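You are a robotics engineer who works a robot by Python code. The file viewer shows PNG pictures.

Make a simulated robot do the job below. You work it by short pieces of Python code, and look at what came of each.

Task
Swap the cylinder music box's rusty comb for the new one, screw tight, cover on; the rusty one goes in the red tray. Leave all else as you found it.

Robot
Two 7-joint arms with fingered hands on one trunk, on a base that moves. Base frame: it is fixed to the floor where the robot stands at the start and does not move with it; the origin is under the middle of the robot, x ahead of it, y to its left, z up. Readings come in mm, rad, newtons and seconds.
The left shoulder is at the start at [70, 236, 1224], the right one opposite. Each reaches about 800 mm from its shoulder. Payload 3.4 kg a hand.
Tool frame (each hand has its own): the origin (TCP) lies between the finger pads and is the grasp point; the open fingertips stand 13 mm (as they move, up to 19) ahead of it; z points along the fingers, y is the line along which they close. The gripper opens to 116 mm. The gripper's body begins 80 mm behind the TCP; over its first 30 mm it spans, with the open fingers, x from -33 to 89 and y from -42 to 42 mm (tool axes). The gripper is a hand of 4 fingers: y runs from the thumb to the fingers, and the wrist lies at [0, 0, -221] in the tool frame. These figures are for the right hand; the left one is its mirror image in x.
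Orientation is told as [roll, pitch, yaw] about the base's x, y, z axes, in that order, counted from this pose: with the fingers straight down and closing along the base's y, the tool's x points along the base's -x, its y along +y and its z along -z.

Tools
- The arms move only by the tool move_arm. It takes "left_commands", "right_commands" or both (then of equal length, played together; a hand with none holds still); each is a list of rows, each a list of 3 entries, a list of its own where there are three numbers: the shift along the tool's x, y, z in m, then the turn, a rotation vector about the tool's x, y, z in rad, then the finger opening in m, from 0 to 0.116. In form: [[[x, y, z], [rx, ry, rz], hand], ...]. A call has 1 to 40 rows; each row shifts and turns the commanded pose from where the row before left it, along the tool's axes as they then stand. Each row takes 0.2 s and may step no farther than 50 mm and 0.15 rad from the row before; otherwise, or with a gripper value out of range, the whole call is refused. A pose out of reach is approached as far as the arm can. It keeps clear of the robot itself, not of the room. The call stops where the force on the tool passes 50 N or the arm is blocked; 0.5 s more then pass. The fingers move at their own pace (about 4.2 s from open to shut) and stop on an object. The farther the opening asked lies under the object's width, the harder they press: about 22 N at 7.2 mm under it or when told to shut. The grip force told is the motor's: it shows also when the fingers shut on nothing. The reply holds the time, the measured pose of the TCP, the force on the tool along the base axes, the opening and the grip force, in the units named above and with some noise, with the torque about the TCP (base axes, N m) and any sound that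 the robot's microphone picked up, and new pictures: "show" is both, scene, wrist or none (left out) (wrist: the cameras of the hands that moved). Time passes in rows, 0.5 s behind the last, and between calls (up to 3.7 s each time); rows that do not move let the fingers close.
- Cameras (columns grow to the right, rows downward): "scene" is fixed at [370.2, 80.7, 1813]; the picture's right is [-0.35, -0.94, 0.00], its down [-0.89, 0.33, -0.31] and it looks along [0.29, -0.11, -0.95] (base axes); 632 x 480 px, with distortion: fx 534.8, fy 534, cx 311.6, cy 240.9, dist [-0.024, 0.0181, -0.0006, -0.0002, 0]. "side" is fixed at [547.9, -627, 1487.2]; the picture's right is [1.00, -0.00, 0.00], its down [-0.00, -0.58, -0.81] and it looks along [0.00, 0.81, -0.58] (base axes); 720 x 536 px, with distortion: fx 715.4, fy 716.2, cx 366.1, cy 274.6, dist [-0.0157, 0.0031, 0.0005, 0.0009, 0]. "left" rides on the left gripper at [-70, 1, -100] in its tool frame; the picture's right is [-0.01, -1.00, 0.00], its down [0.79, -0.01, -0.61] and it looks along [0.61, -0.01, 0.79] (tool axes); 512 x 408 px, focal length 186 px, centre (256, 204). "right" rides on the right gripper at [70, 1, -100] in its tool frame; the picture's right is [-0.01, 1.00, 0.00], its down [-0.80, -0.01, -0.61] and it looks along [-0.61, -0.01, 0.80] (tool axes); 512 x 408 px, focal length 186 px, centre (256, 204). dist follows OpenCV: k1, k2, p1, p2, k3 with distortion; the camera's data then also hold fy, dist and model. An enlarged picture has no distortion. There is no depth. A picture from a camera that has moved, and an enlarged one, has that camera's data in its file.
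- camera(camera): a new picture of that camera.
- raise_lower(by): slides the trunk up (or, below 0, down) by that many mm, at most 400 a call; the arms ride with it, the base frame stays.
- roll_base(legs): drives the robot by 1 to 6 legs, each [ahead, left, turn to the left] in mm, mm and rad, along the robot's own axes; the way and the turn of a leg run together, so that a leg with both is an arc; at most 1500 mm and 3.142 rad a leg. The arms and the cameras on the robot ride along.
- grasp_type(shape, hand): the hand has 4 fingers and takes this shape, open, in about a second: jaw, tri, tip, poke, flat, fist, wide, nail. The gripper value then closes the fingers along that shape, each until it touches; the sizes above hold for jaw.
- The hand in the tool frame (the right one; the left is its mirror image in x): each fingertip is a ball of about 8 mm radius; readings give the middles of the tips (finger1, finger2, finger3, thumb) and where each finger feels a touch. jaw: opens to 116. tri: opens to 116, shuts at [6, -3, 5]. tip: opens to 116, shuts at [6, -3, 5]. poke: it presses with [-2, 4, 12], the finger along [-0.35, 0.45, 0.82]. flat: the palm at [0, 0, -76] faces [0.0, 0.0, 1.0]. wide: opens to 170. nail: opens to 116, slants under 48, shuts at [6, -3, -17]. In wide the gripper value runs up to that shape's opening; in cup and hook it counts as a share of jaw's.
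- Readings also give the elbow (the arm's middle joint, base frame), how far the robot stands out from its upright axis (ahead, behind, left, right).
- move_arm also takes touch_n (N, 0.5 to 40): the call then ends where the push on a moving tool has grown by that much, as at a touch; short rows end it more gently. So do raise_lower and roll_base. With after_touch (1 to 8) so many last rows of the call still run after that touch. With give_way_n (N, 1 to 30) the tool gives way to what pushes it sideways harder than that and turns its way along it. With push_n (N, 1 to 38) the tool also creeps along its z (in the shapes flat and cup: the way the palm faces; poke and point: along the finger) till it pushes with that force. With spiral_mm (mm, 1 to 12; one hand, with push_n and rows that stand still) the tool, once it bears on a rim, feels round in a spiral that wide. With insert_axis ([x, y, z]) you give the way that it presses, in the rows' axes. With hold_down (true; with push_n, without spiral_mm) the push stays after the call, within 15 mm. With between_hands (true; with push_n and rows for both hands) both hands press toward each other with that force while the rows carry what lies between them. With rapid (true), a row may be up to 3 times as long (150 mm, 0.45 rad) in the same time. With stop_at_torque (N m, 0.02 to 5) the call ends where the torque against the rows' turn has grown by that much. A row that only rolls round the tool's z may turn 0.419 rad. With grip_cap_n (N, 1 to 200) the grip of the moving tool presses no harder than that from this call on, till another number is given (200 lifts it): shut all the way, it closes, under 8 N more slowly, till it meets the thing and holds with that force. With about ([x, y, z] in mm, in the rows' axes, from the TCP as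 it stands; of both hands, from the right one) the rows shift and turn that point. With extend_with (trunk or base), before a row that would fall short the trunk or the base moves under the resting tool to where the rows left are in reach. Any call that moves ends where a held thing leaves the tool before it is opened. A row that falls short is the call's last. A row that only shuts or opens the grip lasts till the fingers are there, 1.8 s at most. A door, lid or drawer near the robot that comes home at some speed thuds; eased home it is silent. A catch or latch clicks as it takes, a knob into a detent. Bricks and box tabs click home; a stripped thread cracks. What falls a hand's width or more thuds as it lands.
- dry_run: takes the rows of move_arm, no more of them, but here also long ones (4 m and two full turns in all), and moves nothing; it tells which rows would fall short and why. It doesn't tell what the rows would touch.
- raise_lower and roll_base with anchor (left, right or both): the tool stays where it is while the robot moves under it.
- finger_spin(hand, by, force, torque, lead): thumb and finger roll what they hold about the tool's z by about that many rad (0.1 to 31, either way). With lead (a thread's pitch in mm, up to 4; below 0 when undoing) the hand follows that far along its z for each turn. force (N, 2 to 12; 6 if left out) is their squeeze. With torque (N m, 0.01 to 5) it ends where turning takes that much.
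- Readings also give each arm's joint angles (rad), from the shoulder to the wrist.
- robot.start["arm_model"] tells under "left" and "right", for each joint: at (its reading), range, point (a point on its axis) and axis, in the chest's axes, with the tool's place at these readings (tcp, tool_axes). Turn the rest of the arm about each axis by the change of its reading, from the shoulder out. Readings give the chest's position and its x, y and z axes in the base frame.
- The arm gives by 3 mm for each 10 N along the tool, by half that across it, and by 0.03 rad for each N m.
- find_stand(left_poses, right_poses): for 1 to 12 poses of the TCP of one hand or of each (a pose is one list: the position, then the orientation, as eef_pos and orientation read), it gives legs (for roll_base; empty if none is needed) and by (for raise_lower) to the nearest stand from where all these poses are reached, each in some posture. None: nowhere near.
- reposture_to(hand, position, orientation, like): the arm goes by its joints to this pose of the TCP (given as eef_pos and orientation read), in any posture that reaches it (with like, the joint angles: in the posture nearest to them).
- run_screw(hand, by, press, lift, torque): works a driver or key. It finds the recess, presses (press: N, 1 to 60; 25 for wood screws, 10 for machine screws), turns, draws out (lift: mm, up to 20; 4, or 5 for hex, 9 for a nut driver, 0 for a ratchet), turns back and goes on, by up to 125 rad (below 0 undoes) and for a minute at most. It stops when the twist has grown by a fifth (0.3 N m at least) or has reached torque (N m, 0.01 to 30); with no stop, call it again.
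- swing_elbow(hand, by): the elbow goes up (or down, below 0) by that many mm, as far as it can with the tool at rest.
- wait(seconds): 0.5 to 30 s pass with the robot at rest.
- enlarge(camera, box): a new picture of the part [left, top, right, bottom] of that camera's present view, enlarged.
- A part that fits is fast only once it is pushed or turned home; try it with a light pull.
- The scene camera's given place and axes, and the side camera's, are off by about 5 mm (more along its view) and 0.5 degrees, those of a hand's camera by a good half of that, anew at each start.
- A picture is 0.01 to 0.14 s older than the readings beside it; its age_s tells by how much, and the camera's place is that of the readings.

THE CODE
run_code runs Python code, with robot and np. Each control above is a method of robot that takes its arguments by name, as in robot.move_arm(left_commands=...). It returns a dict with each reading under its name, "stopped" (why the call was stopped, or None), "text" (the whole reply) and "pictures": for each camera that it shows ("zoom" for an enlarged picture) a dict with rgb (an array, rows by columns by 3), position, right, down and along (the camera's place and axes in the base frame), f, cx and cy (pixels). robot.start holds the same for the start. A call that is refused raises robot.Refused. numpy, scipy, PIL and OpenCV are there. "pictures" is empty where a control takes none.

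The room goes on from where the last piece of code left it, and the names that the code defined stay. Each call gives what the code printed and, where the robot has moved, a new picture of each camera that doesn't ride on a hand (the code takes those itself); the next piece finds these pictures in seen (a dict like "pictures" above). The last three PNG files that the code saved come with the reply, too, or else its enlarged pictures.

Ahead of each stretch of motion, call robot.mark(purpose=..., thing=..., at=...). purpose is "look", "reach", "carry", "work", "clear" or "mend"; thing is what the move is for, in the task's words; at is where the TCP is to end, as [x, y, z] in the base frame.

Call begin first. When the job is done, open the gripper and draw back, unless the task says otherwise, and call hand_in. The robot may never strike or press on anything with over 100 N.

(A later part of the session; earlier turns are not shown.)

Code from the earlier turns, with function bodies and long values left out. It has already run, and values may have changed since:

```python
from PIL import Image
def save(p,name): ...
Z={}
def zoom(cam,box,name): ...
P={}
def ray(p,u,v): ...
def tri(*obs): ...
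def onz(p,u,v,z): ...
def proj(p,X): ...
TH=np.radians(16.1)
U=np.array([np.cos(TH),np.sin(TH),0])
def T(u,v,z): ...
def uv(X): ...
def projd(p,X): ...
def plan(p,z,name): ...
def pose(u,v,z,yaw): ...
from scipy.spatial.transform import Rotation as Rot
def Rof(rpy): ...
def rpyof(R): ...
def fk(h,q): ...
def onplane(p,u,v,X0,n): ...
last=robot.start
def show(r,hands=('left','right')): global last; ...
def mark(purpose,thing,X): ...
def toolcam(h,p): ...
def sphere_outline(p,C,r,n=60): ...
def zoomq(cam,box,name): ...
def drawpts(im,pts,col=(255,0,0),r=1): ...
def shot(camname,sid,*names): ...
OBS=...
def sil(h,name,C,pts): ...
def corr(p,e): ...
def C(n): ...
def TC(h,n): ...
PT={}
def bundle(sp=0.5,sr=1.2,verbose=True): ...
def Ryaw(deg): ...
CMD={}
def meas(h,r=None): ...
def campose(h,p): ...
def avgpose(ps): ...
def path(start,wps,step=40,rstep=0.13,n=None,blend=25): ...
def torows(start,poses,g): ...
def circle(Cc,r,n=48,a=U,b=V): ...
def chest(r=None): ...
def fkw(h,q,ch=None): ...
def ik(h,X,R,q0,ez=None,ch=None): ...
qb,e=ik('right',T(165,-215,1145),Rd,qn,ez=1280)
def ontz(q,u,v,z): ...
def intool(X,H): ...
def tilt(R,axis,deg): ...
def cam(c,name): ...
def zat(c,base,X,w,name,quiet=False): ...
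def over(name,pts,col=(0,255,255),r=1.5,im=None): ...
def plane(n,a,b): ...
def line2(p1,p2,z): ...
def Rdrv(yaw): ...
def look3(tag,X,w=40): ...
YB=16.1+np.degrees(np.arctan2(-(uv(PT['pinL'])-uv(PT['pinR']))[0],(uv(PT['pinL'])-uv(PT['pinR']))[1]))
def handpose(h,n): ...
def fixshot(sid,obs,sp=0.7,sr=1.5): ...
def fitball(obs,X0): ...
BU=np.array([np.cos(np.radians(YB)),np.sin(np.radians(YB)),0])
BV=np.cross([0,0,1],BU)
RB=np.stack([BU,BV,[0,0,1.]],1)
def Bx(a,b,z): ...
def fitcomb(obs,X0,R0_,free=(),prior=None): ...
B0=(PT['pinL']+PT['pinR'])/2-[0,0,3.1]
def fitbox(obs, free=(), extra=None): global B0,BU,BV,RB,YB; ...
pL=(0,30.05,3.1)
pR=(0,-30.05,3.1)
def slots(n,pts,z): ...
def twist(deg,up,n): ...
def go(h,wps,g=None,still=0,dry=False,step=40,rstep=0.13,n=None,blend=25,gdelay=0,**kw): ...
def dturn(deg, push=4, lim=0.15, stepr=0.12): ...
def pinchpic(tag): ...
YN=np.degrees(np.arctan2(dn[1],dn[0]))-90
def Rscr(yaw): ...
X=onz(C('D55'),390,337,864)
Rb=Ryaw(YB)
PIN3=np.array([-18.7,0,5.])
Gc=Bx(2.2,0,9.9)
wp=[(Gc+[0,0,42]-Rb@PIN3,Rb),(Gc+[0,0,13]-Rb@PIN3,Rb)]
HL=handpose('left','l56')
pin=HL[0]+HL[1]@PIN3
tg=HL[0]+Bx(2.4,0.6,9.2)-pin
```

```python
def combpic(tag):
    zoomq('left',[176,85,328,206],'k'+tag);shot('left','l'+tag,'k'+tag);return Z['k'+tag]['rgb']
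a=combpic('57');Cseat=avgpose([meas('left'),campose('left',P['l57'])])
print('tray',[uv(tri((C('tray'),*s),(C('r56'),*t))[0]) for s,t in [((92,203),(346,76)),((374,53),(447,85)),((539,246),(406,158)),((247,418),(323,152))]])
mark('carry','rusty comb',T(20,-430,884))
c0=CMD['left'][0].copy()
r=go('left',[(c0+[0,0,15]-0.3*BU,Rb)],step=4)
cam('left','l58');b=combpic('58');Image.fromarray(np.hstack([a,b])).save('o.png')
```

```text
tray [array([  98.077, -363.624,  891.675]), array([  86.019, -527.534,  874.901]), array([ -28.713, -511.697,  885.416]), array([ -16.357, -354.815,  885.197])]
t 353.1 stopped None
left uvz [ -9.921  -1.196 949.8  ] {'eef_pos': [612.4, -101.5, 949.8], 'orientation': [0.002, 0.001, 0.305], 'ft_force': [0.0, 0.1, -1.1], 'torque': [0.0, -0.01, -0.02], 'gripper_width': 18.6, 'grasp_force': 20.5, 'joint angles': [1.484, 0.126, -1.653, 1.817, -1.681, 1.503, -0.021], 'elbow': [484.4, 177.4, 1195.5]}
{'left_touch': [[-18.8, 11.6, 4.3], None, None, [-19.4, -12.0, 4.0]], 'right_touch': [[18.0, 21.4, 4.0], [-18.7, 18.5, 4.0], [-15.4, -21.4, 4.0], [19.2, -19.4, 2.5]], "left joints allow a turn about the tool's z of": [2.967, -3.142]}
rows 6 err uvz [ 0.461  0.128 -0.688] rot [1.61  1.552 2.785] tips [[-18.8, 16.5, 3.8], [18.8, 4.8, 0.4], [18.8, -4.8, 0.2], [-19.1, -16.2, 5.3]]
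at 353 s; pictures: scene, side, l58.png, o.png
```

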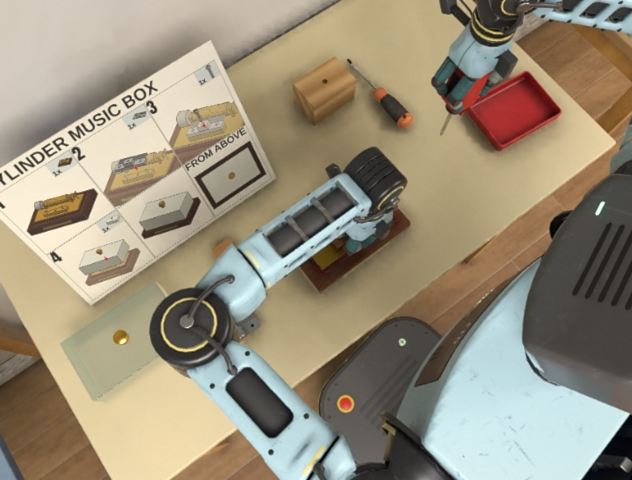

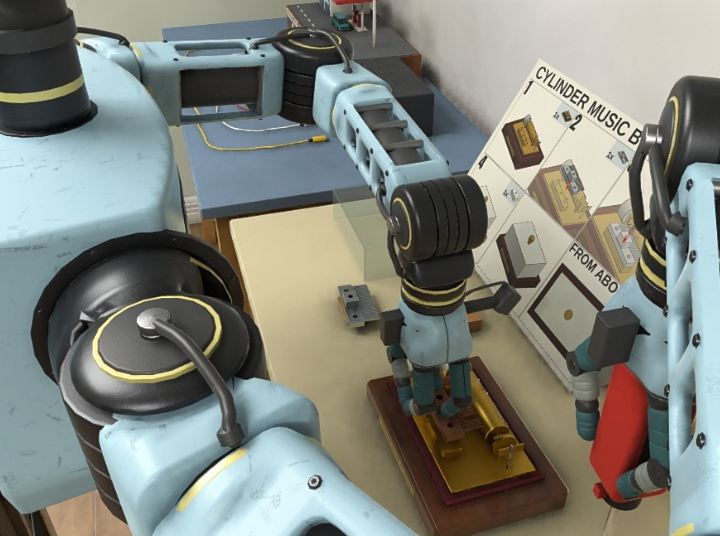

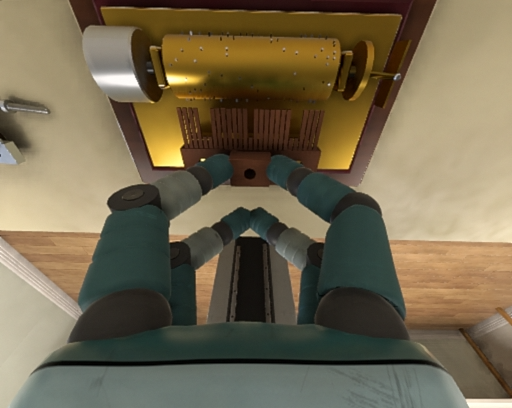

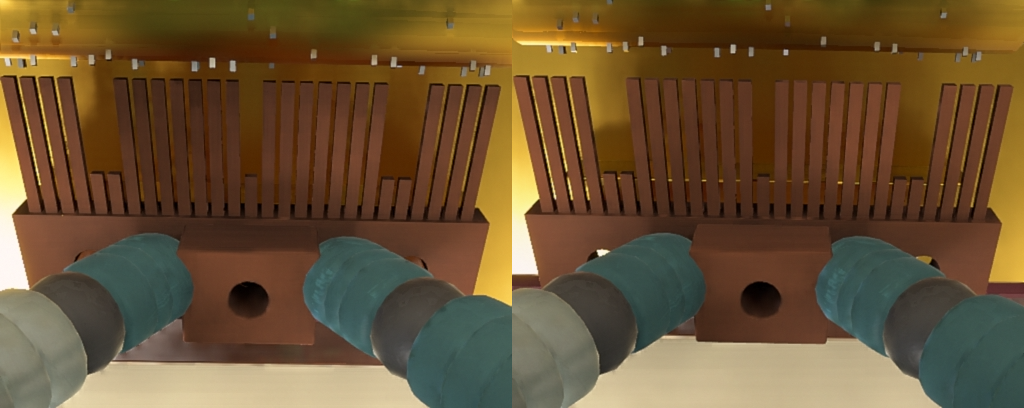

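```python
r=go('left',[(c0+[0,0,45],Rb)],step=15)
BASE0=np.array(r['robot x, y, heading'])
def legto(x,y,h):
    x0,y0,h0=last['robot x, y, heading'];th=h-h0;a=h0+th/2;s=np.sinc(th/2/np.pi);d=np.array([x-x0,y-y0])
    return [float((d@[np.cos(a),np.sin(a)])/s),float((d@[-np.sin(a),np.cos(a)])/s),float(th)]
X=T(-380,-190,0);leg=legto(X[0],X[1],TH+np.radians(-22));print(leg)
r=robot.roll_base(legs=[leg]);show(r);print(r['robot x, y, heading'])
cam('left','l59');c=combpic('59');Image.fromarray(np.hstack([b,c])).save('o.png')
CMD['left']=avgpose([meas('left'),campose('left',P['l59'])])
Rtr=Ryaw(10);Ptr=T(14,-438,930)
if not r['stopped'] and r.get('left_touch'):
    wp=[(Ptr+[0,0,25],Rtr),(Ptr-[0,0,25],Rtr)]
    if go('left',wp+[(Ptr-[0,0,50],Rtr)],dry=True,step=25,blend=8): r=go('left',wp,step=25,blend=8)
    cam('left','l60')
```

```text
t 354.3 stopped None
left uvz [ -9.101  -2.681 980.6  ] {'eef_pos': [613.6, -102.7, 980.6], 'orientation': [0.004, 0.001, 0.305], 'ft_force': [0.1, -0.2, -0.4], 'torque': [-0.04, 0.04, 0.02], 'gripper_width': 18.6, 'grasp_force': 20.6, 'joint angles': [1.525, 0.127, -1.597, 1.831, -1.625, 1.552, -0.016], 'elbow': [487.2, 178.6, 1209.8]}
{'left_touch': [[-19.2, 11.7, 4.0], None, None, [-19.0, -11.5, 3.6]], 'right_touch': [[18.0, 21.1, 4.2], [-18.0, 18.5, 4.3], [-14.8, -22.6, 4.4], [19.7, -20.4, 2.7]], "left joints allow a turn about the tool's z of": [2.967, -2.967]}
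rows 4 err uvz [ 0.981 -1.364  0.112] rot [3.518 2.15  2.784] tips [[-18.8, 16.5, 3.8], [18.8, 4.8, 0.4], [18.8, -4.8, 0.2], [-19.1, -16.2, 5.3]]
[-7.414582463266339, -198.32103194515065, -0.5529744258676654]
t 357.0 stopped None
left uvz [ -91.267 -378.225  980.3  ] {'eef_pos': [638.8, -486.3, 980.3], 'orientation': [0.002, 0.0, -0.255], 'ft_force': [0.0, -0.9, -0.4], 'torque': [-0.01, 0.02, 0.01], 'gripper_width': 18.1, 'grasp_force': 20.0, 'joint angles': [1.527, 0.129, -1.597, 1.831, -1.625, 1.552, -0.017], 'elbow': [681.8, -183.2, 1210.0]}
right uvz [-166.733 -602.181 1112.3  ] {'eef_pos': [628.4, -722.4, 1112.3], 'orientation': [-0.007, -0.008, 2.865], 'ft_force': [-0.3, 1.4, -3.4], 'torque': [0.01, -0.01, -0.01], 'gripper_width': 37.8, 'grasp_force': 22.0, 'joint angles': [1.597, 1.389, -1.197, 2.218, -1.309, 1.88, -0.527], 'elbow': [402.6, -903.5, 1235.9]}
{'left_touch': [[-19.4, 11.4, 3.6], None, None, [-19.8, -11.6, 4.7]], 'right_touch': [[17.5, 21.8, 3.4], [-17.8, 19.1, 4.4], [-15.8, -21.6, 3.7], [19.1, -19.8, 2.7]]}
[313.3, -389.2, -0.106]
10 every row is in reach
left fingertips at the last pose, as now bent (base frame): [[772.0, -496.0, 876.0], [736.0, -514.0, 880.0], [738.0, -524.0, 880.0], [778.0, -529.0, 876.0]]
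t 359.3 stopped None
left uvz [  13.145 -438.025  905.2  ] {'eef_pos': [755.7, -514.8, 905.2], 'orientation': [0.002, 0.002, 0.175], 'ft_force': [-0.2, -0.6, -1.0], 'torque': [-0.01, 0.01, 0.0], 'gripper_width': 17.9, 'grasp_force': 18.6, 'joint angles': [1.405, -0.023, -1.674, 1.23, -1.696, 1.422, -0.019], 'elbow': [669.7, -225.0, 1175.0]}
{'left_touch': [[-19.2, 11.6, 4.0], None, None, [-19.8, -12.2, 4.0]], 'right_touch': [[17.9, 22.1, 4.2], [-18.2, 18.2, 4.0], [-14.8, -21.9, 3.5], [18.7, -20.3, 3.2]], "left joints allow a turn about the tool's z of": [2.967, -2.967]}
rows 9 err uvz [-0.855 -0.025  0.2  ] rot [1.622 2.317 0.465] tips [[-18.8, 16.5, 3.8], [18.8, 4.8, 0.4], [18.8, -4.8, 0.2], [-19.1, -16.2, 5.3]]
at 359 s; pictures: scene, side, l59.png, o.png, l60.png
```

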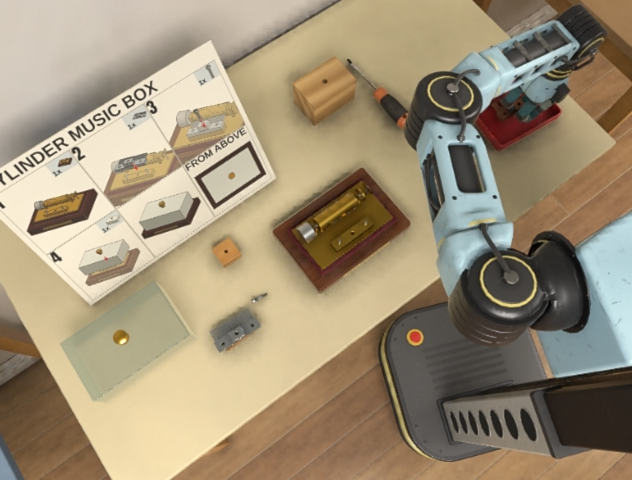

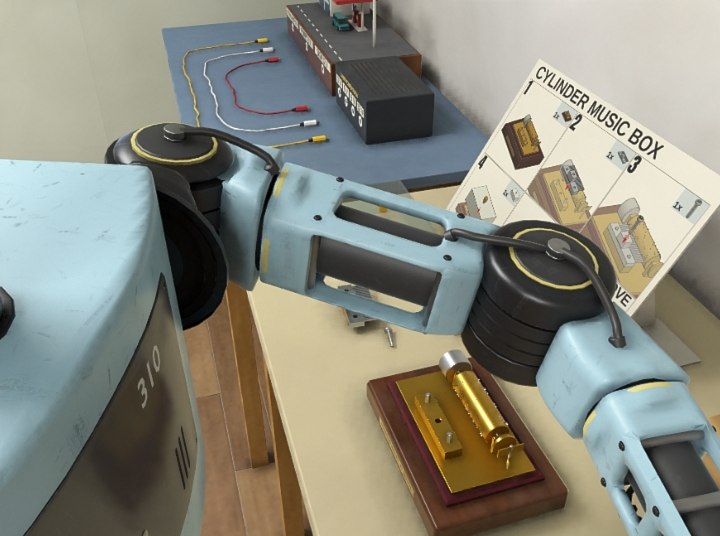

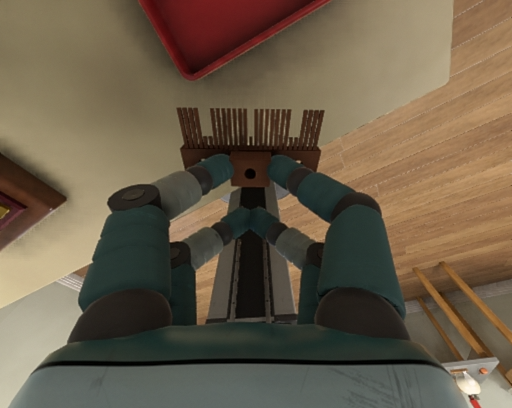

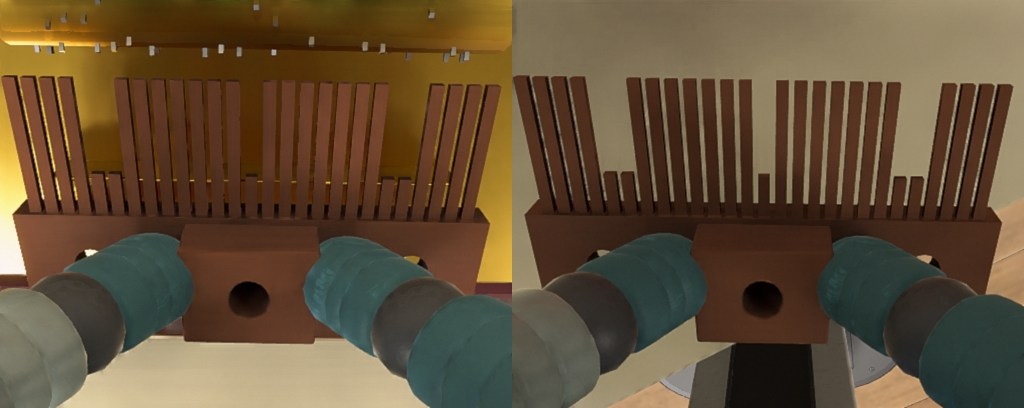

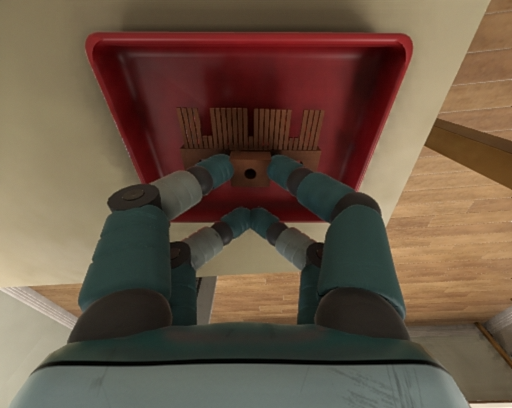

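```python
c1=CMD['left'][0]+8*U
r=go('left',[(c1-[0,0,6],Rtr),(c1-[0,0,25],Rtr)],step=3,blend=2,touch_n=2)
if r['stopped']:
    mark('clear','rusty comb',T(10,-420,990))
    r=go('left',[],g=36,still=3)
    r=go('left',[(CMD['left'][0]+[0,0,40],Rtr),(T(5,-425,990),Ryaw(-18))],step=30,blend=8)
cam('scene','S61');zat('scene','S61',Bx(0,0,0),70,'s61');zat('side','D0',Bx(0,0,0),100,'d61');zat('scene','S61',T(10,230,865),80,'s61n')
```

```text
t 362.0 stopped stopped in row 11 (left hand): the force on the tool changed by as much as was asked; the commanded pose now lies on the row's line, as far along as the tool got
left uvz [  20.366 -439.693  885.   ] {'eef_pos': [763.1, -514.4, 885.0], 'orientation': [0.002, 0.0, 0.175], 'ft_force': [0.1, -0.2, -0.7], 'torque': [0.01, 0.0, -0.02], 'gripper_width': 17.9, 'grasp_force': 18.5, 'joint angles': [1.375, -0.042, -1.693, 1.166, -1.712, 1.391, -0.058], 'elbow': [664.1, -230.0, 1169.7]}
{'left_touch': [[-19.5, 11.3, 5.2], None, None, [-19.0, -11.5, 3.9]], 'right_touch': [[18.3, 21.4, 3.9], [-18.5, 19.0, 3.7], [-15.2, -22.0, 3.8], [19.0, -19.9, 3.0]], "left joints allow a turn about the tool's z of": [2.793, -3.142], 'stopped in row 11 (left hand)': "the force on the tool changed by as much as was asked; the commanded pose now lies on the row's line, as far along as the tool got"}
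rows 12 err uvz [-1.634 -1.693  5.   ] rot [1.97  0.348 0.467] tips [[-18.8, 16.5, 3.8], [18.8, 4.8, 0.4], [18.8, -4.8, 0.2], [-19.1, -16.2, 5.3]]
t 363.6 stopped None
left uvz [  20.297 -439.569  885.2  ] {'eef_pos': [763.0, -514.3, 885.2], 'orientation': [0.002, 0.002, 0.175], 'ft_force': [-0.4, 0.0, 0.8], 'torque': [-0.04, -0.03, 0.02], 'gripper_width': 36.7, 'grasp_force': 0.2, 'joint angles': [1.375, -0.042, -1.693, 1.166, -1.712, 1.389, -0.058], 'elbow': [664.1, -230.0, 1169.7]}
{'left_mean force': [-0.02, 0.11, -0.02], 'right_mean force': [-0.1, 0.19, -3.12], 'right_touch': [[18.1, 22.1, 4.4], [-18.2, 19.8, 3.9], [-14.9, -22.6, 3.9], [18.9, -20.2, 4.1]], "left joints allow a turn about the tool's z of": [2.793, -3.142]}
rows 3 err uvz [-0.068  0.124  0.2  ] rot [-0.348  1.969 -0.   ] tips [[-18.7, 27.4, 3.9], [18.6, 26.4, 5.2], [18.7, -26.0, 5.1], [-19.0, -26.2, 3.9]]
t 365.5 stopped None
left uvz [   6.177 -423.94   989.9  ] {'eef_pos': [745.1, -503.2, 989.9], 'orientation': [-0.003, -0.004, -0.316], 'ft_force': [-0.3, -0.6, 0.0], 'torque': [-0.05, 0.04, -0.01], 'gripper_width': 36.6, 'grasp_force': 0.1, 'joint angles': [1.55, 0.061, -1.576, 1.403, -1.595, 1.553, -0.44], 'elbow': [675.9, -200.2, 1216.5]}
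{'right_touch': [[18.3, 22.0, 3.1], [-18.4, 20.4, 4.2], [-14.8, -21.6, 4.6], [19.2, -20.4, 3.8]], "left joints allow a turn about the tool's z of": [2.443, -3.491]}
rows 7 err uvz [ 1.177  1.06  -0.1  ] rot [-4.092 -2.873 -1.847] tips [[-18.8, 26.7, 4.2], [18.6, 26.4, 5.2], [18.7, -26.0, 5.1], [-19.0, -26.2, 3.9]]
at 365 s; pictures: scene, side, s61.png, d61.png, s61n.png
```

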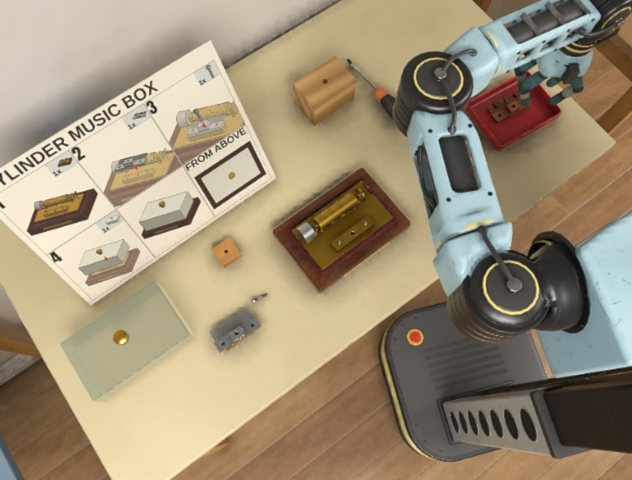

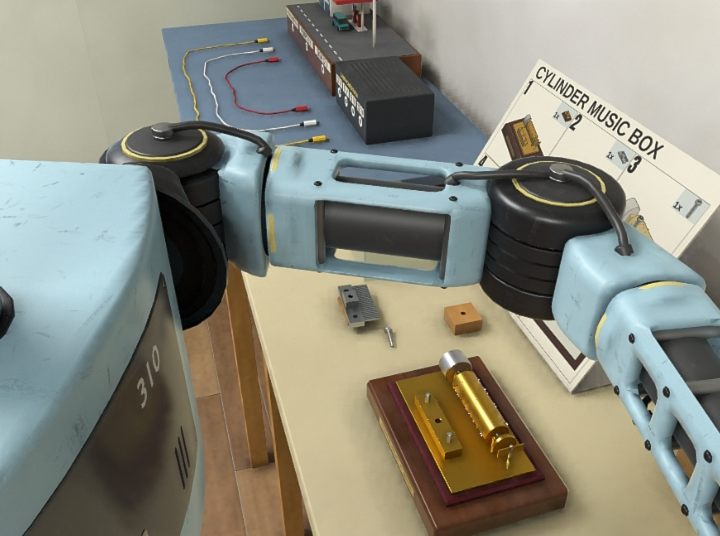

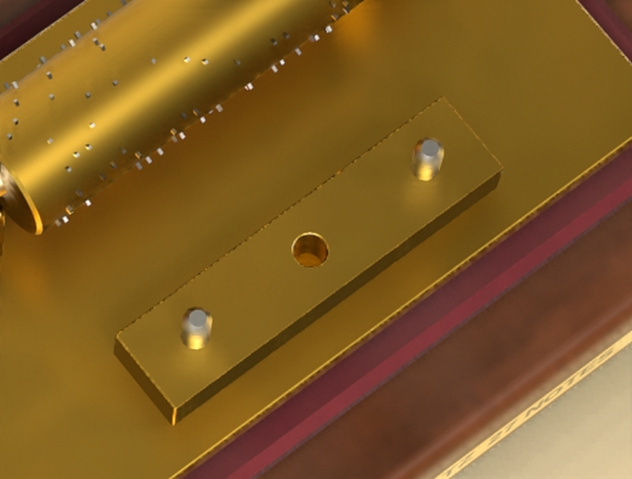

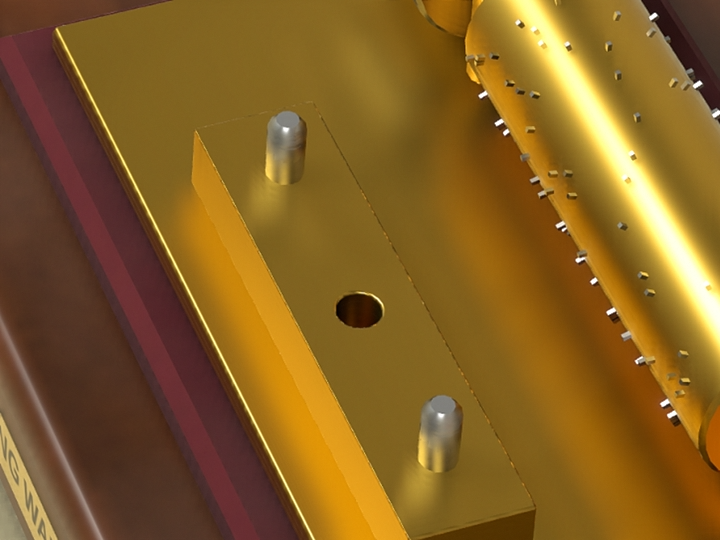

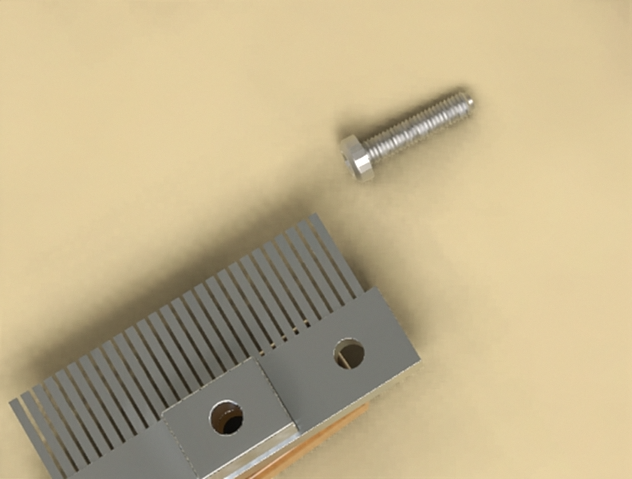

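```python
def Rlevel(psi):  # fingers point level toward psi (deg), tool x down
    z=np.array([np.cos(np.radians(psi)),np.sin(np.radians(psi)),0]);x=np.array([0,0,-1.]);return np.stack([x,np.cross(z,x),z],1)
def poseof(X,R):
    return [*map(float,X),*map(float,rpyof(R))]
def chest_at(u,v,hrel,z=1223):
    X=T(u,v,z);return X,Rot.from_euler('z',TH+np.radians(hrel)).as_matrix()
import warnings;warnings.filterwarnings('ignore')
rng=np.random.default_rng(0)
for stand in [(-350,4,10),(-385,10,16)]:
  ch=chest_at(*stand);print(stand,'driver reach',np.linalg.norm(fkw('right',qb,ch)[2][1]-T(286,-145,1320)))
  for psi in (-13,):
    R=Rlevel(psi);X=Bx(0,0,22)-R@np.array([19,0,-7.]);seen_=[]
    for q0 in ([1.0,1.0,-1.6,2.0,-0.6,-0.8,-2.4],[1.0,1.0,-1.6,2.0,-2.5,-0.8,-0.5],[1.0,1.0,-1.6,2.0,-2.8,0.8,0],[1.0,1.0,-1.6,2.0,0.5,0.8,2.5],[0.5,1.0,-1.0,2.0,-0.5,0.8,-2.5]):
        q,e=ik('left',X,R,np.array(q0),ch=ch);pts=fkw('left',q,ch)[2]
        print(psi,q,round(e,1),'elbow',ch[1].T@(pts[3]-ch[0]),'wrist',ch[1].T@(pts[5]-ch[0]))
R=Rlevel(-13)@Rot.from_rotvec([0,0.02,0]).as_matrix();X=Bx(0,0,22)-R@np.array([19,0,-7.])
f=robot.find_stand(left_poses=[poseof(X,R),pose(-35,268,892,13),pose(-10,0,935,17),pose(18,222,855,103),pose(61,425,940,16)],right_poses=[pose(286,-145,1010,17),pose(286,-145,1100,17),pose(6,0,1085,200)]);print(f['text'],last['robot x, y, heading'])
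```

```text
(-350, 4, 10) driver reach 542.6458231123205
-13 [ 0.767  0.56  -1.901  2.126 -1.086 -1.112 -2.942] 0.0 elbow [ 231.493  358.918 -183.112] wrist [ 183.532   68.023 -260.734]
-13 [-0.539  0.149 -0.686  2.126 -2.852  0.05  -2.087] 0.0 elbow [ -53.538  259.158 -245.952] wrist [ 183.522   68.01  -260.662]
-13 [-0.539  0.149 -0.686  2.126 -2.852  0.05  -2.087] 0.0 elbow [ -53.538  259.157 -245.952] wrist [ 183.522   68.011 -260.661]
-13 [ 0.773  0.558 -1.907  2.126  2.058  1.118  0.202] 0.0 elbow [ 232.59   358.41  -182.462] wrist [ 183.418   67.883 -260.701]
-13 [ 0.644  0.589 -1.785  2.126 -1.127 -1.025 -2.992] 0.0 elbow [ 208.514  365.2   -197.436] wrist [ 183.533   68.024 -260.741]
(-385, 10, 16) driver reach 552.8386238131354
-13 [ 0.854  0.423 -1.876  1.98  -0.998 -0.987 -2.893] 0.0 elbow [ 258.174  323.947 -177.129] wrist [ 221.628   33.052 -260.73 ]
-13 [-0.331  0.087 -0.762  1.981 -2.852  0.123 -2.022] 0.0 elbow [  -1.765  240.46  -266.045] wrist [ 221.613   33.037 -260.657]
-13 [-0.331  0.087 -0.762  1.981 -2.852  0.123 -2.022] 0.0 elbow [  -1.765  240.459 -266.045] wrist [ 221.614   33.038 -260.656]
-13 [ 0.928  0.398 -1.948  1.98   2.171  1.043  0.292] 0.0 elbow [ 271.15   318.101 -165.034] wrist [ 221.498   32.923 -260.709]
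-13 [ 0.673  0.46  -1.705  1.98  -1.054 -0.856 -2.992] 0.0 elbow [ 225.166  332.443 -203.323] wrist [ 221.628   33.052 -260.741]
legs: [[75.0, 225.0, 0.0], [0.0, 0.0, 0.524]]
by: 100.0 [313.3, -389.2, -0.106]
at 365 s; pictures: scene, side
```

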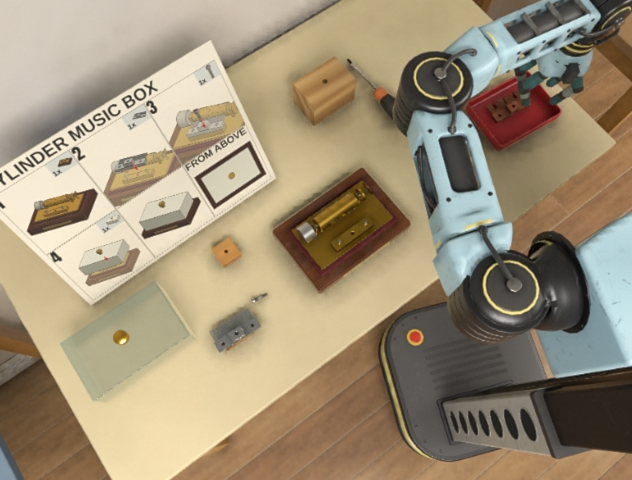

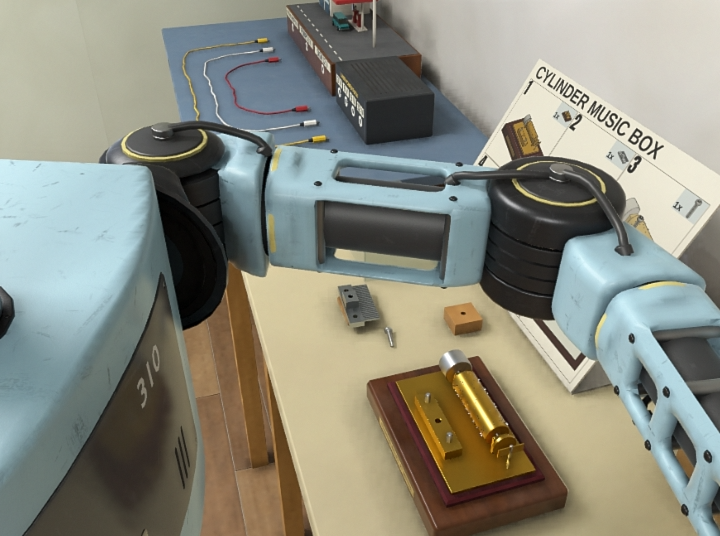

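```python
Rn=Ryaw(YN);RN=Rot.from_euler('z',YN,degrees=True).as_matrix();N0=(PT['nL']+PT['nR'])/2
def Nx(a,b,z): return N0+RN@np.array([a,b,z],float)
Gn=Nx(2.3,0.5,9.2)
mark('reach','new comb',Gn-Rn@PIN3)
X=T(-385,10,0);leg=legto(X[0],X[1],TH+np.radians(15));print(leg)
r=robot.roll_base(legs=[leg]);show(r);print(r['robot x, y, heading'],uv([*r['robot x, y, heading'][:2],0]))
cam('left','l62');CMD['left']=avgpose([meas('left'),campose('left',P['l62'])])
zat('left','l62',Bx(10,0,0),130,'l62z',True)
if not r['stopped']:
    wp=[(T(5,200,980),Rn),(Gn+[0,0,50]-Rn@PIN3,Rn),(Gn+[0,0,14]-Rn@PIN3,Rn)]
    if go('left',wp,dry=True,blend=10): r=go('left',wp,g=31,blend=10,step=35)
    cam('left','l63');zat('left','l63',Nx(0,0,6),140,'l63z')
```

```text
[-21.08279272289284, 207.38863857904948, 0.6487973973702365]
t 368.1 stopped None
left uvz [ 58.898  65.225 990.8  ] {'eef_pos': [660.1, -18.6, 990.8], 'orientation': [-0.006, -0.002, 0.337], 'ft_force': [0.6, 0.5, -0.3], 'torque': [0.01, 0.03, 0.03], 'gripper_width': 36.6, 'grasp_force': 0.2, 'joint angles': [1.55, 0.063, -1.576, 1.403, -1.593, 1.553, -0.438], 'elbow': [423.1, 175.2, 1212.8]}
right uvz [  29.11  -182.219 1113.3  ] {'eef_pos': [700.1, -264.6, 1113.3], 'orientation': [-0.007, -0.009, -2.768], 'ft_force': [0.1, -0.3, -2.9], 'torque': [0.0, 0.02, 0.0], 'gripper_width': 37.8, 'grasp_force': 22.1, 'joint angles': [1.597, 1.389, -1.197, 2.22, -1.307, 1.88, -0.525], 'elbow': [630.2, -543.8, 1235.7]}
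{'right_touch': [[18.8, 22.5, 4.2], [-17.6, 20.2, 4.1], [-14.6, -23.1, 3.7], [18.4, -19.9, 3.7]]}
[245.0, -190.2, 0.54] [-387.509   15.469    0.   ]
9 every row is in reach
left fingertips at the last pose, as now bent (base frame): [[528.0, 180.0, 902.0], [491.0, 172.0, 900.0], [503.0, 121.0, 900.0], [540.0, 130.0, 902.0]]
t 370.7 stopped None
left uvz [-32.27  268.271 906.7  ] {'eef_pos': [516.2, 151.2, 906.7], 'orientation': [0.001, 0.001, 0.226], 'ft_force': [0.6, 0.3, 0.0], 'torque': [-0.02, -0.01, 0.03], 'gripper_width': 30.1, 'grasp_force': 0.1, 'joint angles': [1.403, 0.84, -1.688, 2.0, -1.778, 1.4, -0.705], 'elbow': [258.8, 306.6, 1183.8]}
{'right_touch': [[16.9, 21.7, 5.0], [-18.0, 20.5, 3.8], [-15.3, -21.6, 3.9], [18.3, -19.7, 3.6]], "left joints allow a turn about the tool's z of": [2.269, -3.665]}
rows 10 err uvz [ 1.174 -1.022  0.602] rot [0.752 1.198 2.387] tips [[-19.4, 23.9, 5.6], [18.6, 23.3, 4.5], [18.3, -22.5, 5.8], [-19.2, -22.5, 4.6]]
at 371 s; pictures: scene, side, l62.png, l63.png, l63z.png
```

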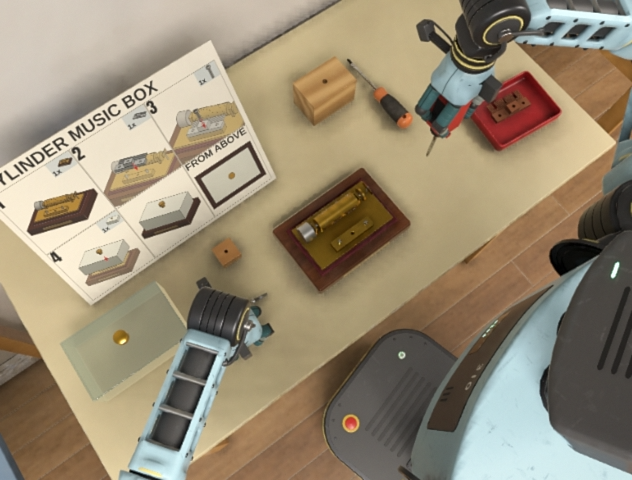

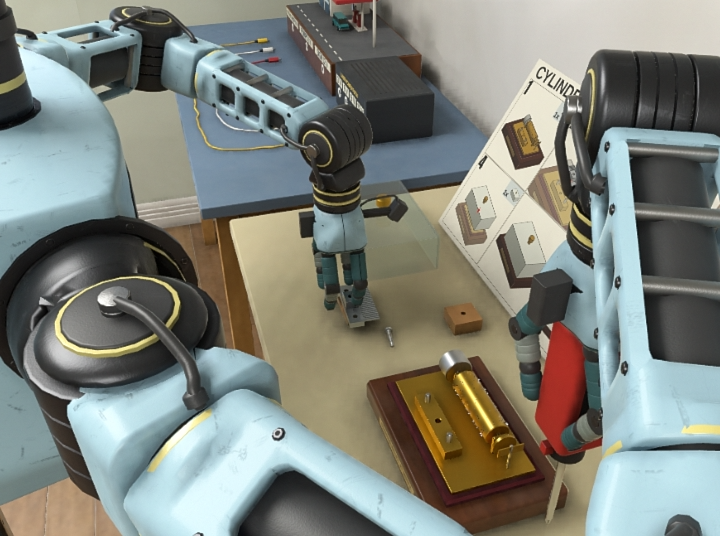

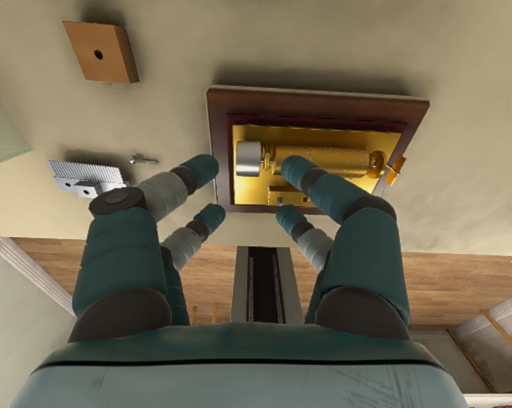

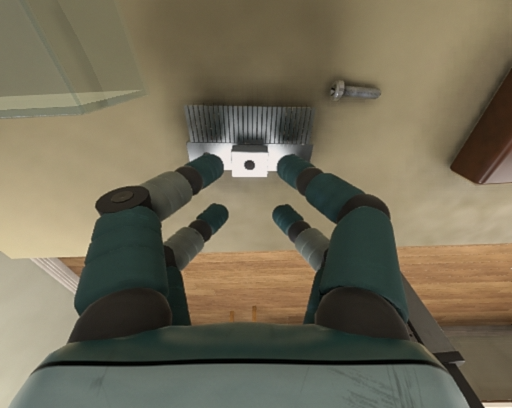

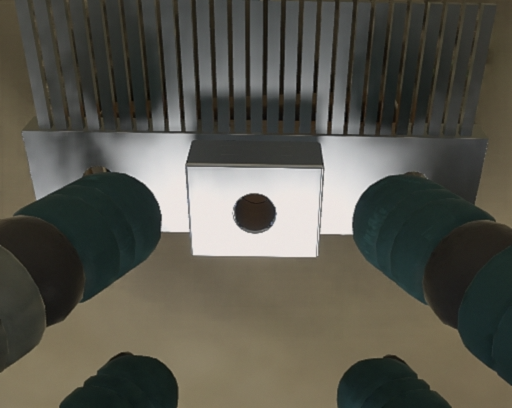

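```python
print(fixshot('l63',[('l63z',Nx(0,0,12),255,213.5),('l63z',Nx(10,43,0),22,131),('l63z',Nx(10,-43,0),488,138),('l63z',Nx(9,12,12),186,163),('l63z',Nx(9,-12,12),324,165),('l63z',Nx(-9,12,12),191,256),('l63z',Nx(-9,-12,12),319,258)]))
HL=handpose('left','l63');pin=HL[0]+HL[1]@PIN3;print('pinch',RN.T@(pin-N0))
zat('left','l63',T(18,199,864),70,'l63s',True)
CMD['left']=(HL[0],Rn);tg=HL[0]+Nx(2.3,0.4,9.0)-pin
r=go('left',[(tg+[0,0,8],Rn),(tg,Rn)],step=2.2,blend=1,touch_n=2)
r=go('left',[],g=12,still=7)
cam('left','l64');b=combpic('64');Image.fromarray(np.hstack([a,b])).save('o.png')
```

```text
(array([-0.289,  0.693,  1.143, -0.511,  0.11 , -0.008]), array([-0.11 , -0.676,  1.062, -0.089, -0.228, -0.073, -1.237,  0.566,  0.353,  0.606,  0.245,  0.087, -0.129, -0.234]))
pinch [ 4.059 -0.751 24.374]
t 373.1 stopped stopped in row 9 (left hand): the force on the tool changed by as much as was asked; the commanded pose now lies on the row's line, as far along as the tool got
left uvz [-35.383 270.106 892.   ] {'eef_pos': [512.7, 152.1, 892.0], 'orientation': [-0.001, 0.001, 0.226], 'ft_force': [-1.2, -1.0, 0.7], 'torque': [-0.07, -0.07, -0.03], 'gripper_width': 30.4, 'grasp_force': 0.1, 'joint angles': [1.375, 0.843, -1.703, 1.998, -1.81, 1.372, -0.703], 'elbow': [260.0, 307.5, 1181.4]}
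{'left_touch': [None, None, None, [-18.2, -25.6, 14.2]], 'right_touch': [[18.0, 21.6, 3.9], [-18.1, 19.8, 4.1], [-14.3, -22.5, 3.5], [18.4, -20.0, 3.5]], "left joints allow a turn about the tool's z of": [2.269, -4.014], 'stopped in row 9 (left hand)': "the force on the tool changed by as much as was asked; the commanded pose now lies on the row's line, as far along as the tool got"}
rows 9 err uvz [-1.939  0.927  0.079] rot [-1.198  0.752  2.388] tips [[-19.4, 23.9, 5.6], [18.6, 23.3, 4.5], [18.3, -22.5, 5.8], [-19.2, -22.5, 4.6]]
t 375.3 stopped None
left uvz [-35.232 270.271 891.7  ] {'eef_pos': [512.8, 152.3, 891.7], 'orientation': [0.003, 0.001, 0.226], 'ft_force': [0.1, 0.2, 1.0], 'torque': [0.06, 0.01, 0.0], 'gripper_width': 18.1, 'grasp_force': 18.5, 'joint angles': [1.377, 0.841, -1.705, 1.997, -1.812, 1.374, -0.702], 'elbow': [254.9, 308.0, 1182.9]}
{'left_mean force': [0.19, -0.1, 1.01], 'left_touch': [[-18.9, 13.1, 5.1], None, None, [-18.9, -11.4, 4.3]], 'right_mean force': [-0.07, -0.01, -3.19], 'right_touch': [[17.8, 21.7, 4.2], [-18.6, 20.2, 3.2], [-14.9, -21.5, 4.5], [18.8, -19.9, 4.1]], "left joints allow a turn about the tool's z of": [2.269, -4.014]}
rows 7 err uvz [ 0.152  0.164 -0.3  ] rot [ 3.898  0.896 -0.004] tips [[-18.3, 18.2, 4.0], [18.7, 5.0, -0.3], [18.8, -5.5, -0.5], [-19.6, -15.4, 4.1]]
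at 375 s; pictures: scene, side, l64.png, o.png
```

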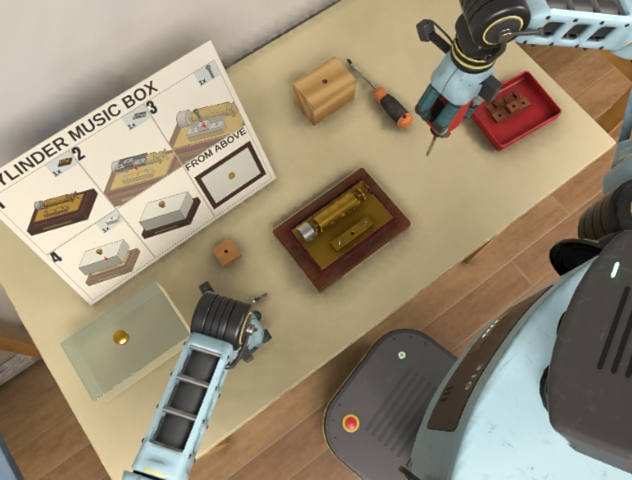

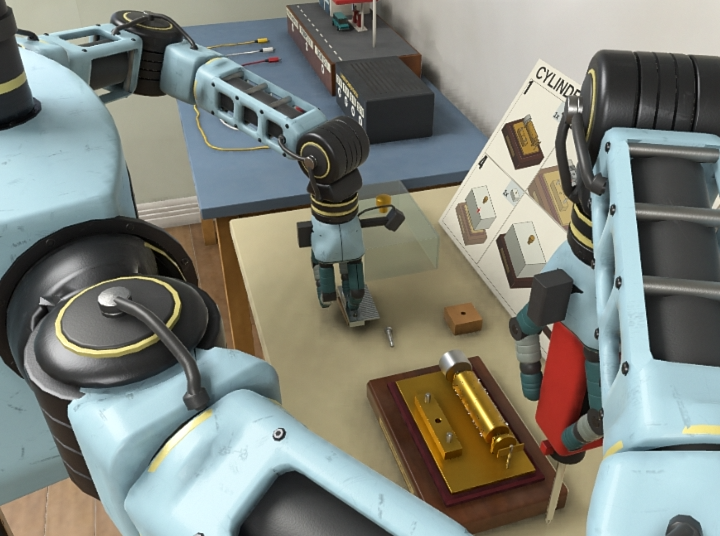

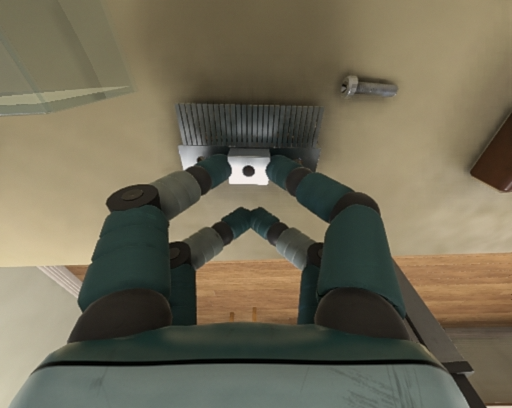

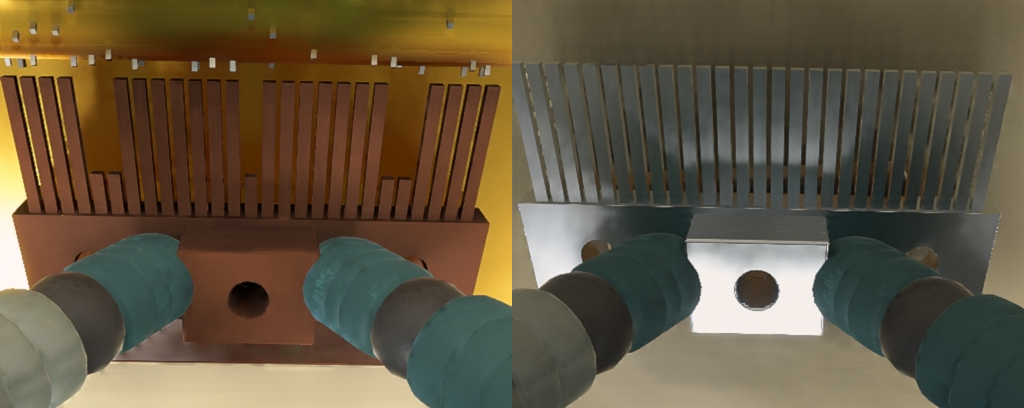

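```python
CMD['left']=avgpose([meas('left'),campose('left',P['l64'])]);c0=CMD['left'][0]
Cs=Cseat[0]-1.9*BU-0.6*BV
mark('carry','new comb',Cs)
wp=[(c0+[0,0,45],Rn),(T(-25,160,980),Rn),(Cs+[0,0,48],Rb),(Cs+[0,0,19],Rb)]
r=go('left',wp,step=26,blend=8)
cam('left','l65');c=combpic('65');Image.fromarray(np.hstack([b,c])).save('o.png')
cam('right','r65');zat('right','r65',Bx(0,-8,8),90,'r65z',True);zat('side','D0',Bx(0,-15,5),90,'d65',True)
Image.fromarray(np.hstack([b,c])).save('o.png');save(Z['r65z'],'r65z.png');save(Z['d65'],'d65.png')
```

```text
t 378.9 stopped None
left uvz [-11.863  -3.237 953.4  ] {'eef_pos': [611.1, -104.0, 953.4], 'orientation': [0.002, -0.002, 0.298], 'ft_force': [0.1, -0.4, -0.6], 'torque': [-0.01, -0.01, -0.02], 'gripper_width': 18.1, 'grasp_force': 17.7, 'joint angles': [1.459, -0.058, -1.613, 1.55, -1.686, 1.532, -0.206], 'elbow': [436.6, 148.3, 1192.1]}
{'left_touch': [[-19.8, 12.9, 3.7], None, None, [-19.5, -12.3, 4.0]], 'right_touch': [[18.5, 22.2, 3.8], [-18.5, 19.3, 3.5], [-15.4, -22.1, 3.9], [19.2, -19.8, 2.9]], "left joints allow a turn about the tool's z of": [2.793, -3.316]}
rows 15 err uvz [-0.111 -0.46  -0.314] rot [ 2.502 -1.319 -4.212] tips [[-18.3, 18.2, 4.0], [18.7, 5.0, -0.3], [18.8, -5.5, -0.5], [-19.6, -15.4, 4.1]]
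at 379 s; pictures: scene, side, o.png, r65z.png, d65.png
```

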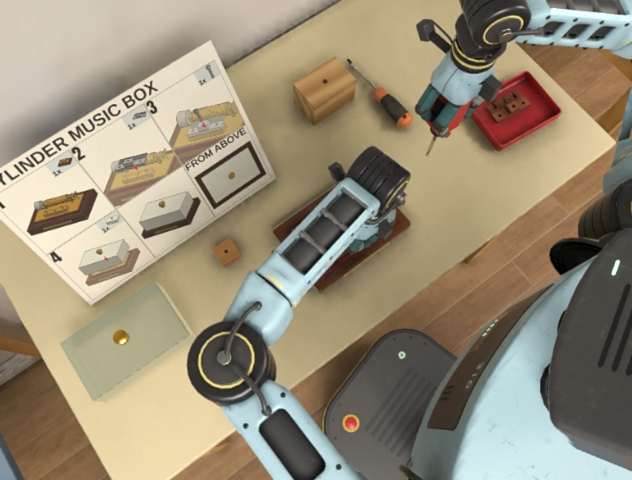

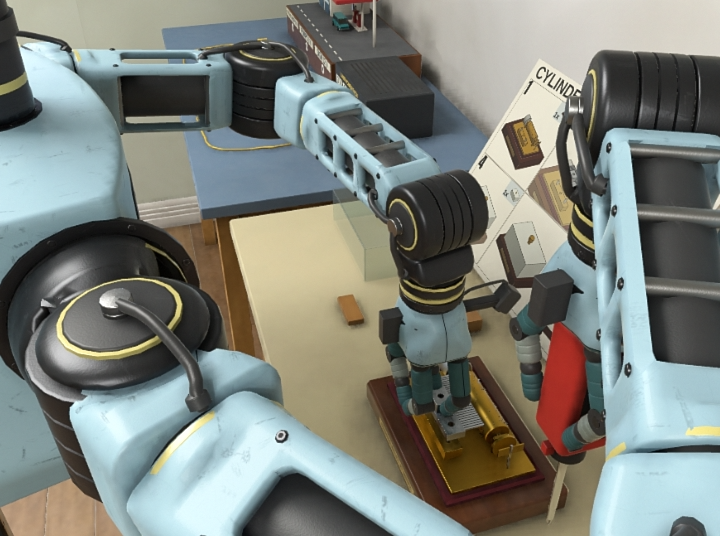

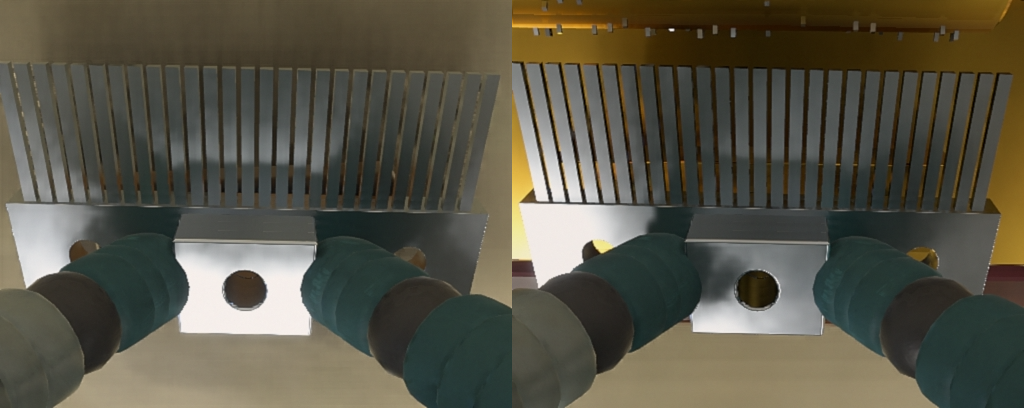

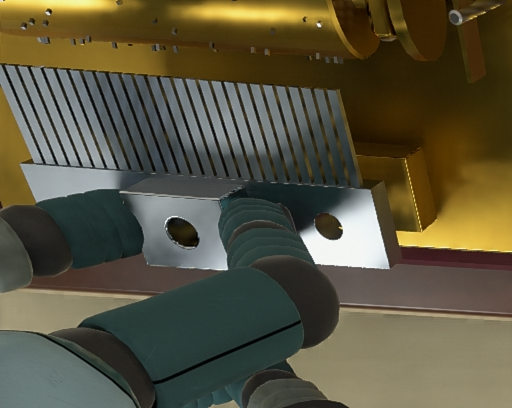

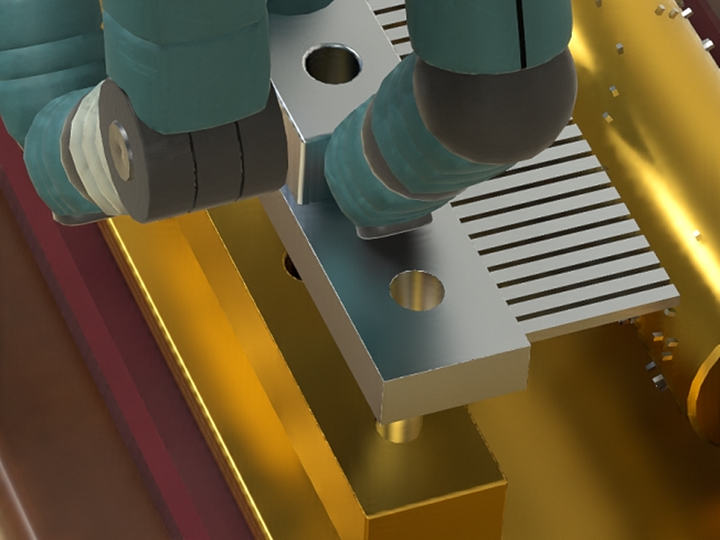

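```python
print(projd(C('d61'),Bx(*pL)),projd(C('d61'),Bx(*pR)),projd(C('s61'),Bx(*pL)),projd(C('s61'),Bx(*pR)))
fitbox([('d61',pL,287,119),('d61',pR,442.5,405),('s61',pL,198,317),('s61',pR,430.5,148),('l33z',pL,122.5,89.5),('r33z',pL,157,186),('l33z',pR,369,290),('r33z',pR,427,178)],['l33','r33'])
print(fixshot('r65',[('r65z',Bx(10,-43,-8),405,159),('r65z',Bx(-10,-43,-8),421,232)]),projd(C('d65'),Bx(10,-43,-8)),projd(C('d65'),Bx(-10,-43,-8)))
Xc,Rc=fitcomb([('d65',(0,-30,0),417,290.5),('d65',(0,0,12),333,64.5),('d65',(-10,-43,0),383,381),('d65',(10,-43,0),530,344),('d65',(-10,-43,-8),382,424),('d65',(10,-43,-8),528,387),
 ('r65z',(0,-30,0),329,226),('r65z',(0,0,12),182,232),('r65z',(10,43,0),19,164),('r65z',(-10,-43,0),390,268),('r65z',(10,-43,0),371,190),
 ('k65',(0,0,12),244.5,290),('k65',(10,43,0),6,202),('k65',(10,-43,0),489,214)],B0,RB,free=['l65'])
for b_ in(30,0,-30):print(RB.T@(Xc+Rc@np.array([0,b_,-8.])-B0))
```

```text
[286.856 118.044] [441.861 403.731] [196.733 319.575] [429.65  149.627]
box [  6.275  -1.777 921.284] 17.34966416379268 extra [ 0. -0. -0.] res [ 0.7  0.3  0.6  0.1 -0.2  1.7  0.1  0.6  0.1  0.1 -0.5 -0.1  0.2 -0.   0.7  0.1  0.  -0.  -0. ]
(array([ 0.162, -0.081, -0.104,  0.15 ,  0.214,  0.055]), array([-0.521, -1.051,  0.637,  1.05 ])) [509.671 482.427] [366.063 519.256]
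fit d [-0.092 -2.071 19.097] deg [-1.405 -0.433 -0.326] rms 1.0018527029668771
[ 0.142 27.723 10.364]
[-0.032 -2.267 11.099]
[ -0.206 -32.258  11.834]
at 379 s; pictures: none, as the robot has not moved
```

```python
Hc_=handpose('left','l65');dR=Rot.from_rotvec(0.75*Rot.from_matrix(RB@Rc.T).as_rotvec()).as_matrix()
Rg=dR@Hc_[1];Pg=Bx(-0.1,0,12.0)+dR@(Hc_[0]-Xc);CMD['left']=Hc_
r=go('left',[(Pg+[0,0,3],Rg),(Pg,Rg)],step=3,blend=1)
cam('left','l66');d=combpic('66');cam('right','r66');zat('right','r66',Bx(0,-8,8),90,'r66z',True);zat('side','D0',Bx(0,-15,5),90,'d66',True)
Image.fromarray(np.hstack([Z['k58']['rgb'],d])).save('o.png');save(Z['r66z'],'r66z.png');save(Z['d66'],'d66.png')
```

```text
t 380.0 stopped None
left uvz [-10.595  -1.73  947.6  ] {'eef_pos': [611.9, -102.2, 947.6], 'orientation': [0.013, 0.001, 0.306], 'ft_force': [-0.7, -0.9, -1.2], 'torque': [0.0, -0.03, 0.0], 'gripper_width': 17.3, 'grasp_force': 16.0, 'joint angles': [1.452, -0.059, -1.627, 1.539, -1.693, 1.531, -0.202], 'elbow': [438.4, 146.7, 1188.4]}
{'left_touch': [[-18.1, 12.1, 3.7], None, None, [-18.7, -12.1, 4.0]], 'right_touch': [[17.4, 22.7, 4.3], [-18.3, 18.6, 4.5], [-14.8, -21.5, 3.8], [19.0, -19.5, 3.1]], "left joints allow a turn about the tool's z of": [2.793, -3.316]}
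rows 4 err uvz [1.311 1.543 0.27 ] rot [-6.998 -5.483  3.367] tips [[-19.0, 17.6, 3.8], [19.4, 4.8, 0.3], [18.5, -6.4, -0.1], [-19.1, -17.0, 4.2]]
at 380 s; pictures: scene, side, o.png, r66z.png, d66.png
```

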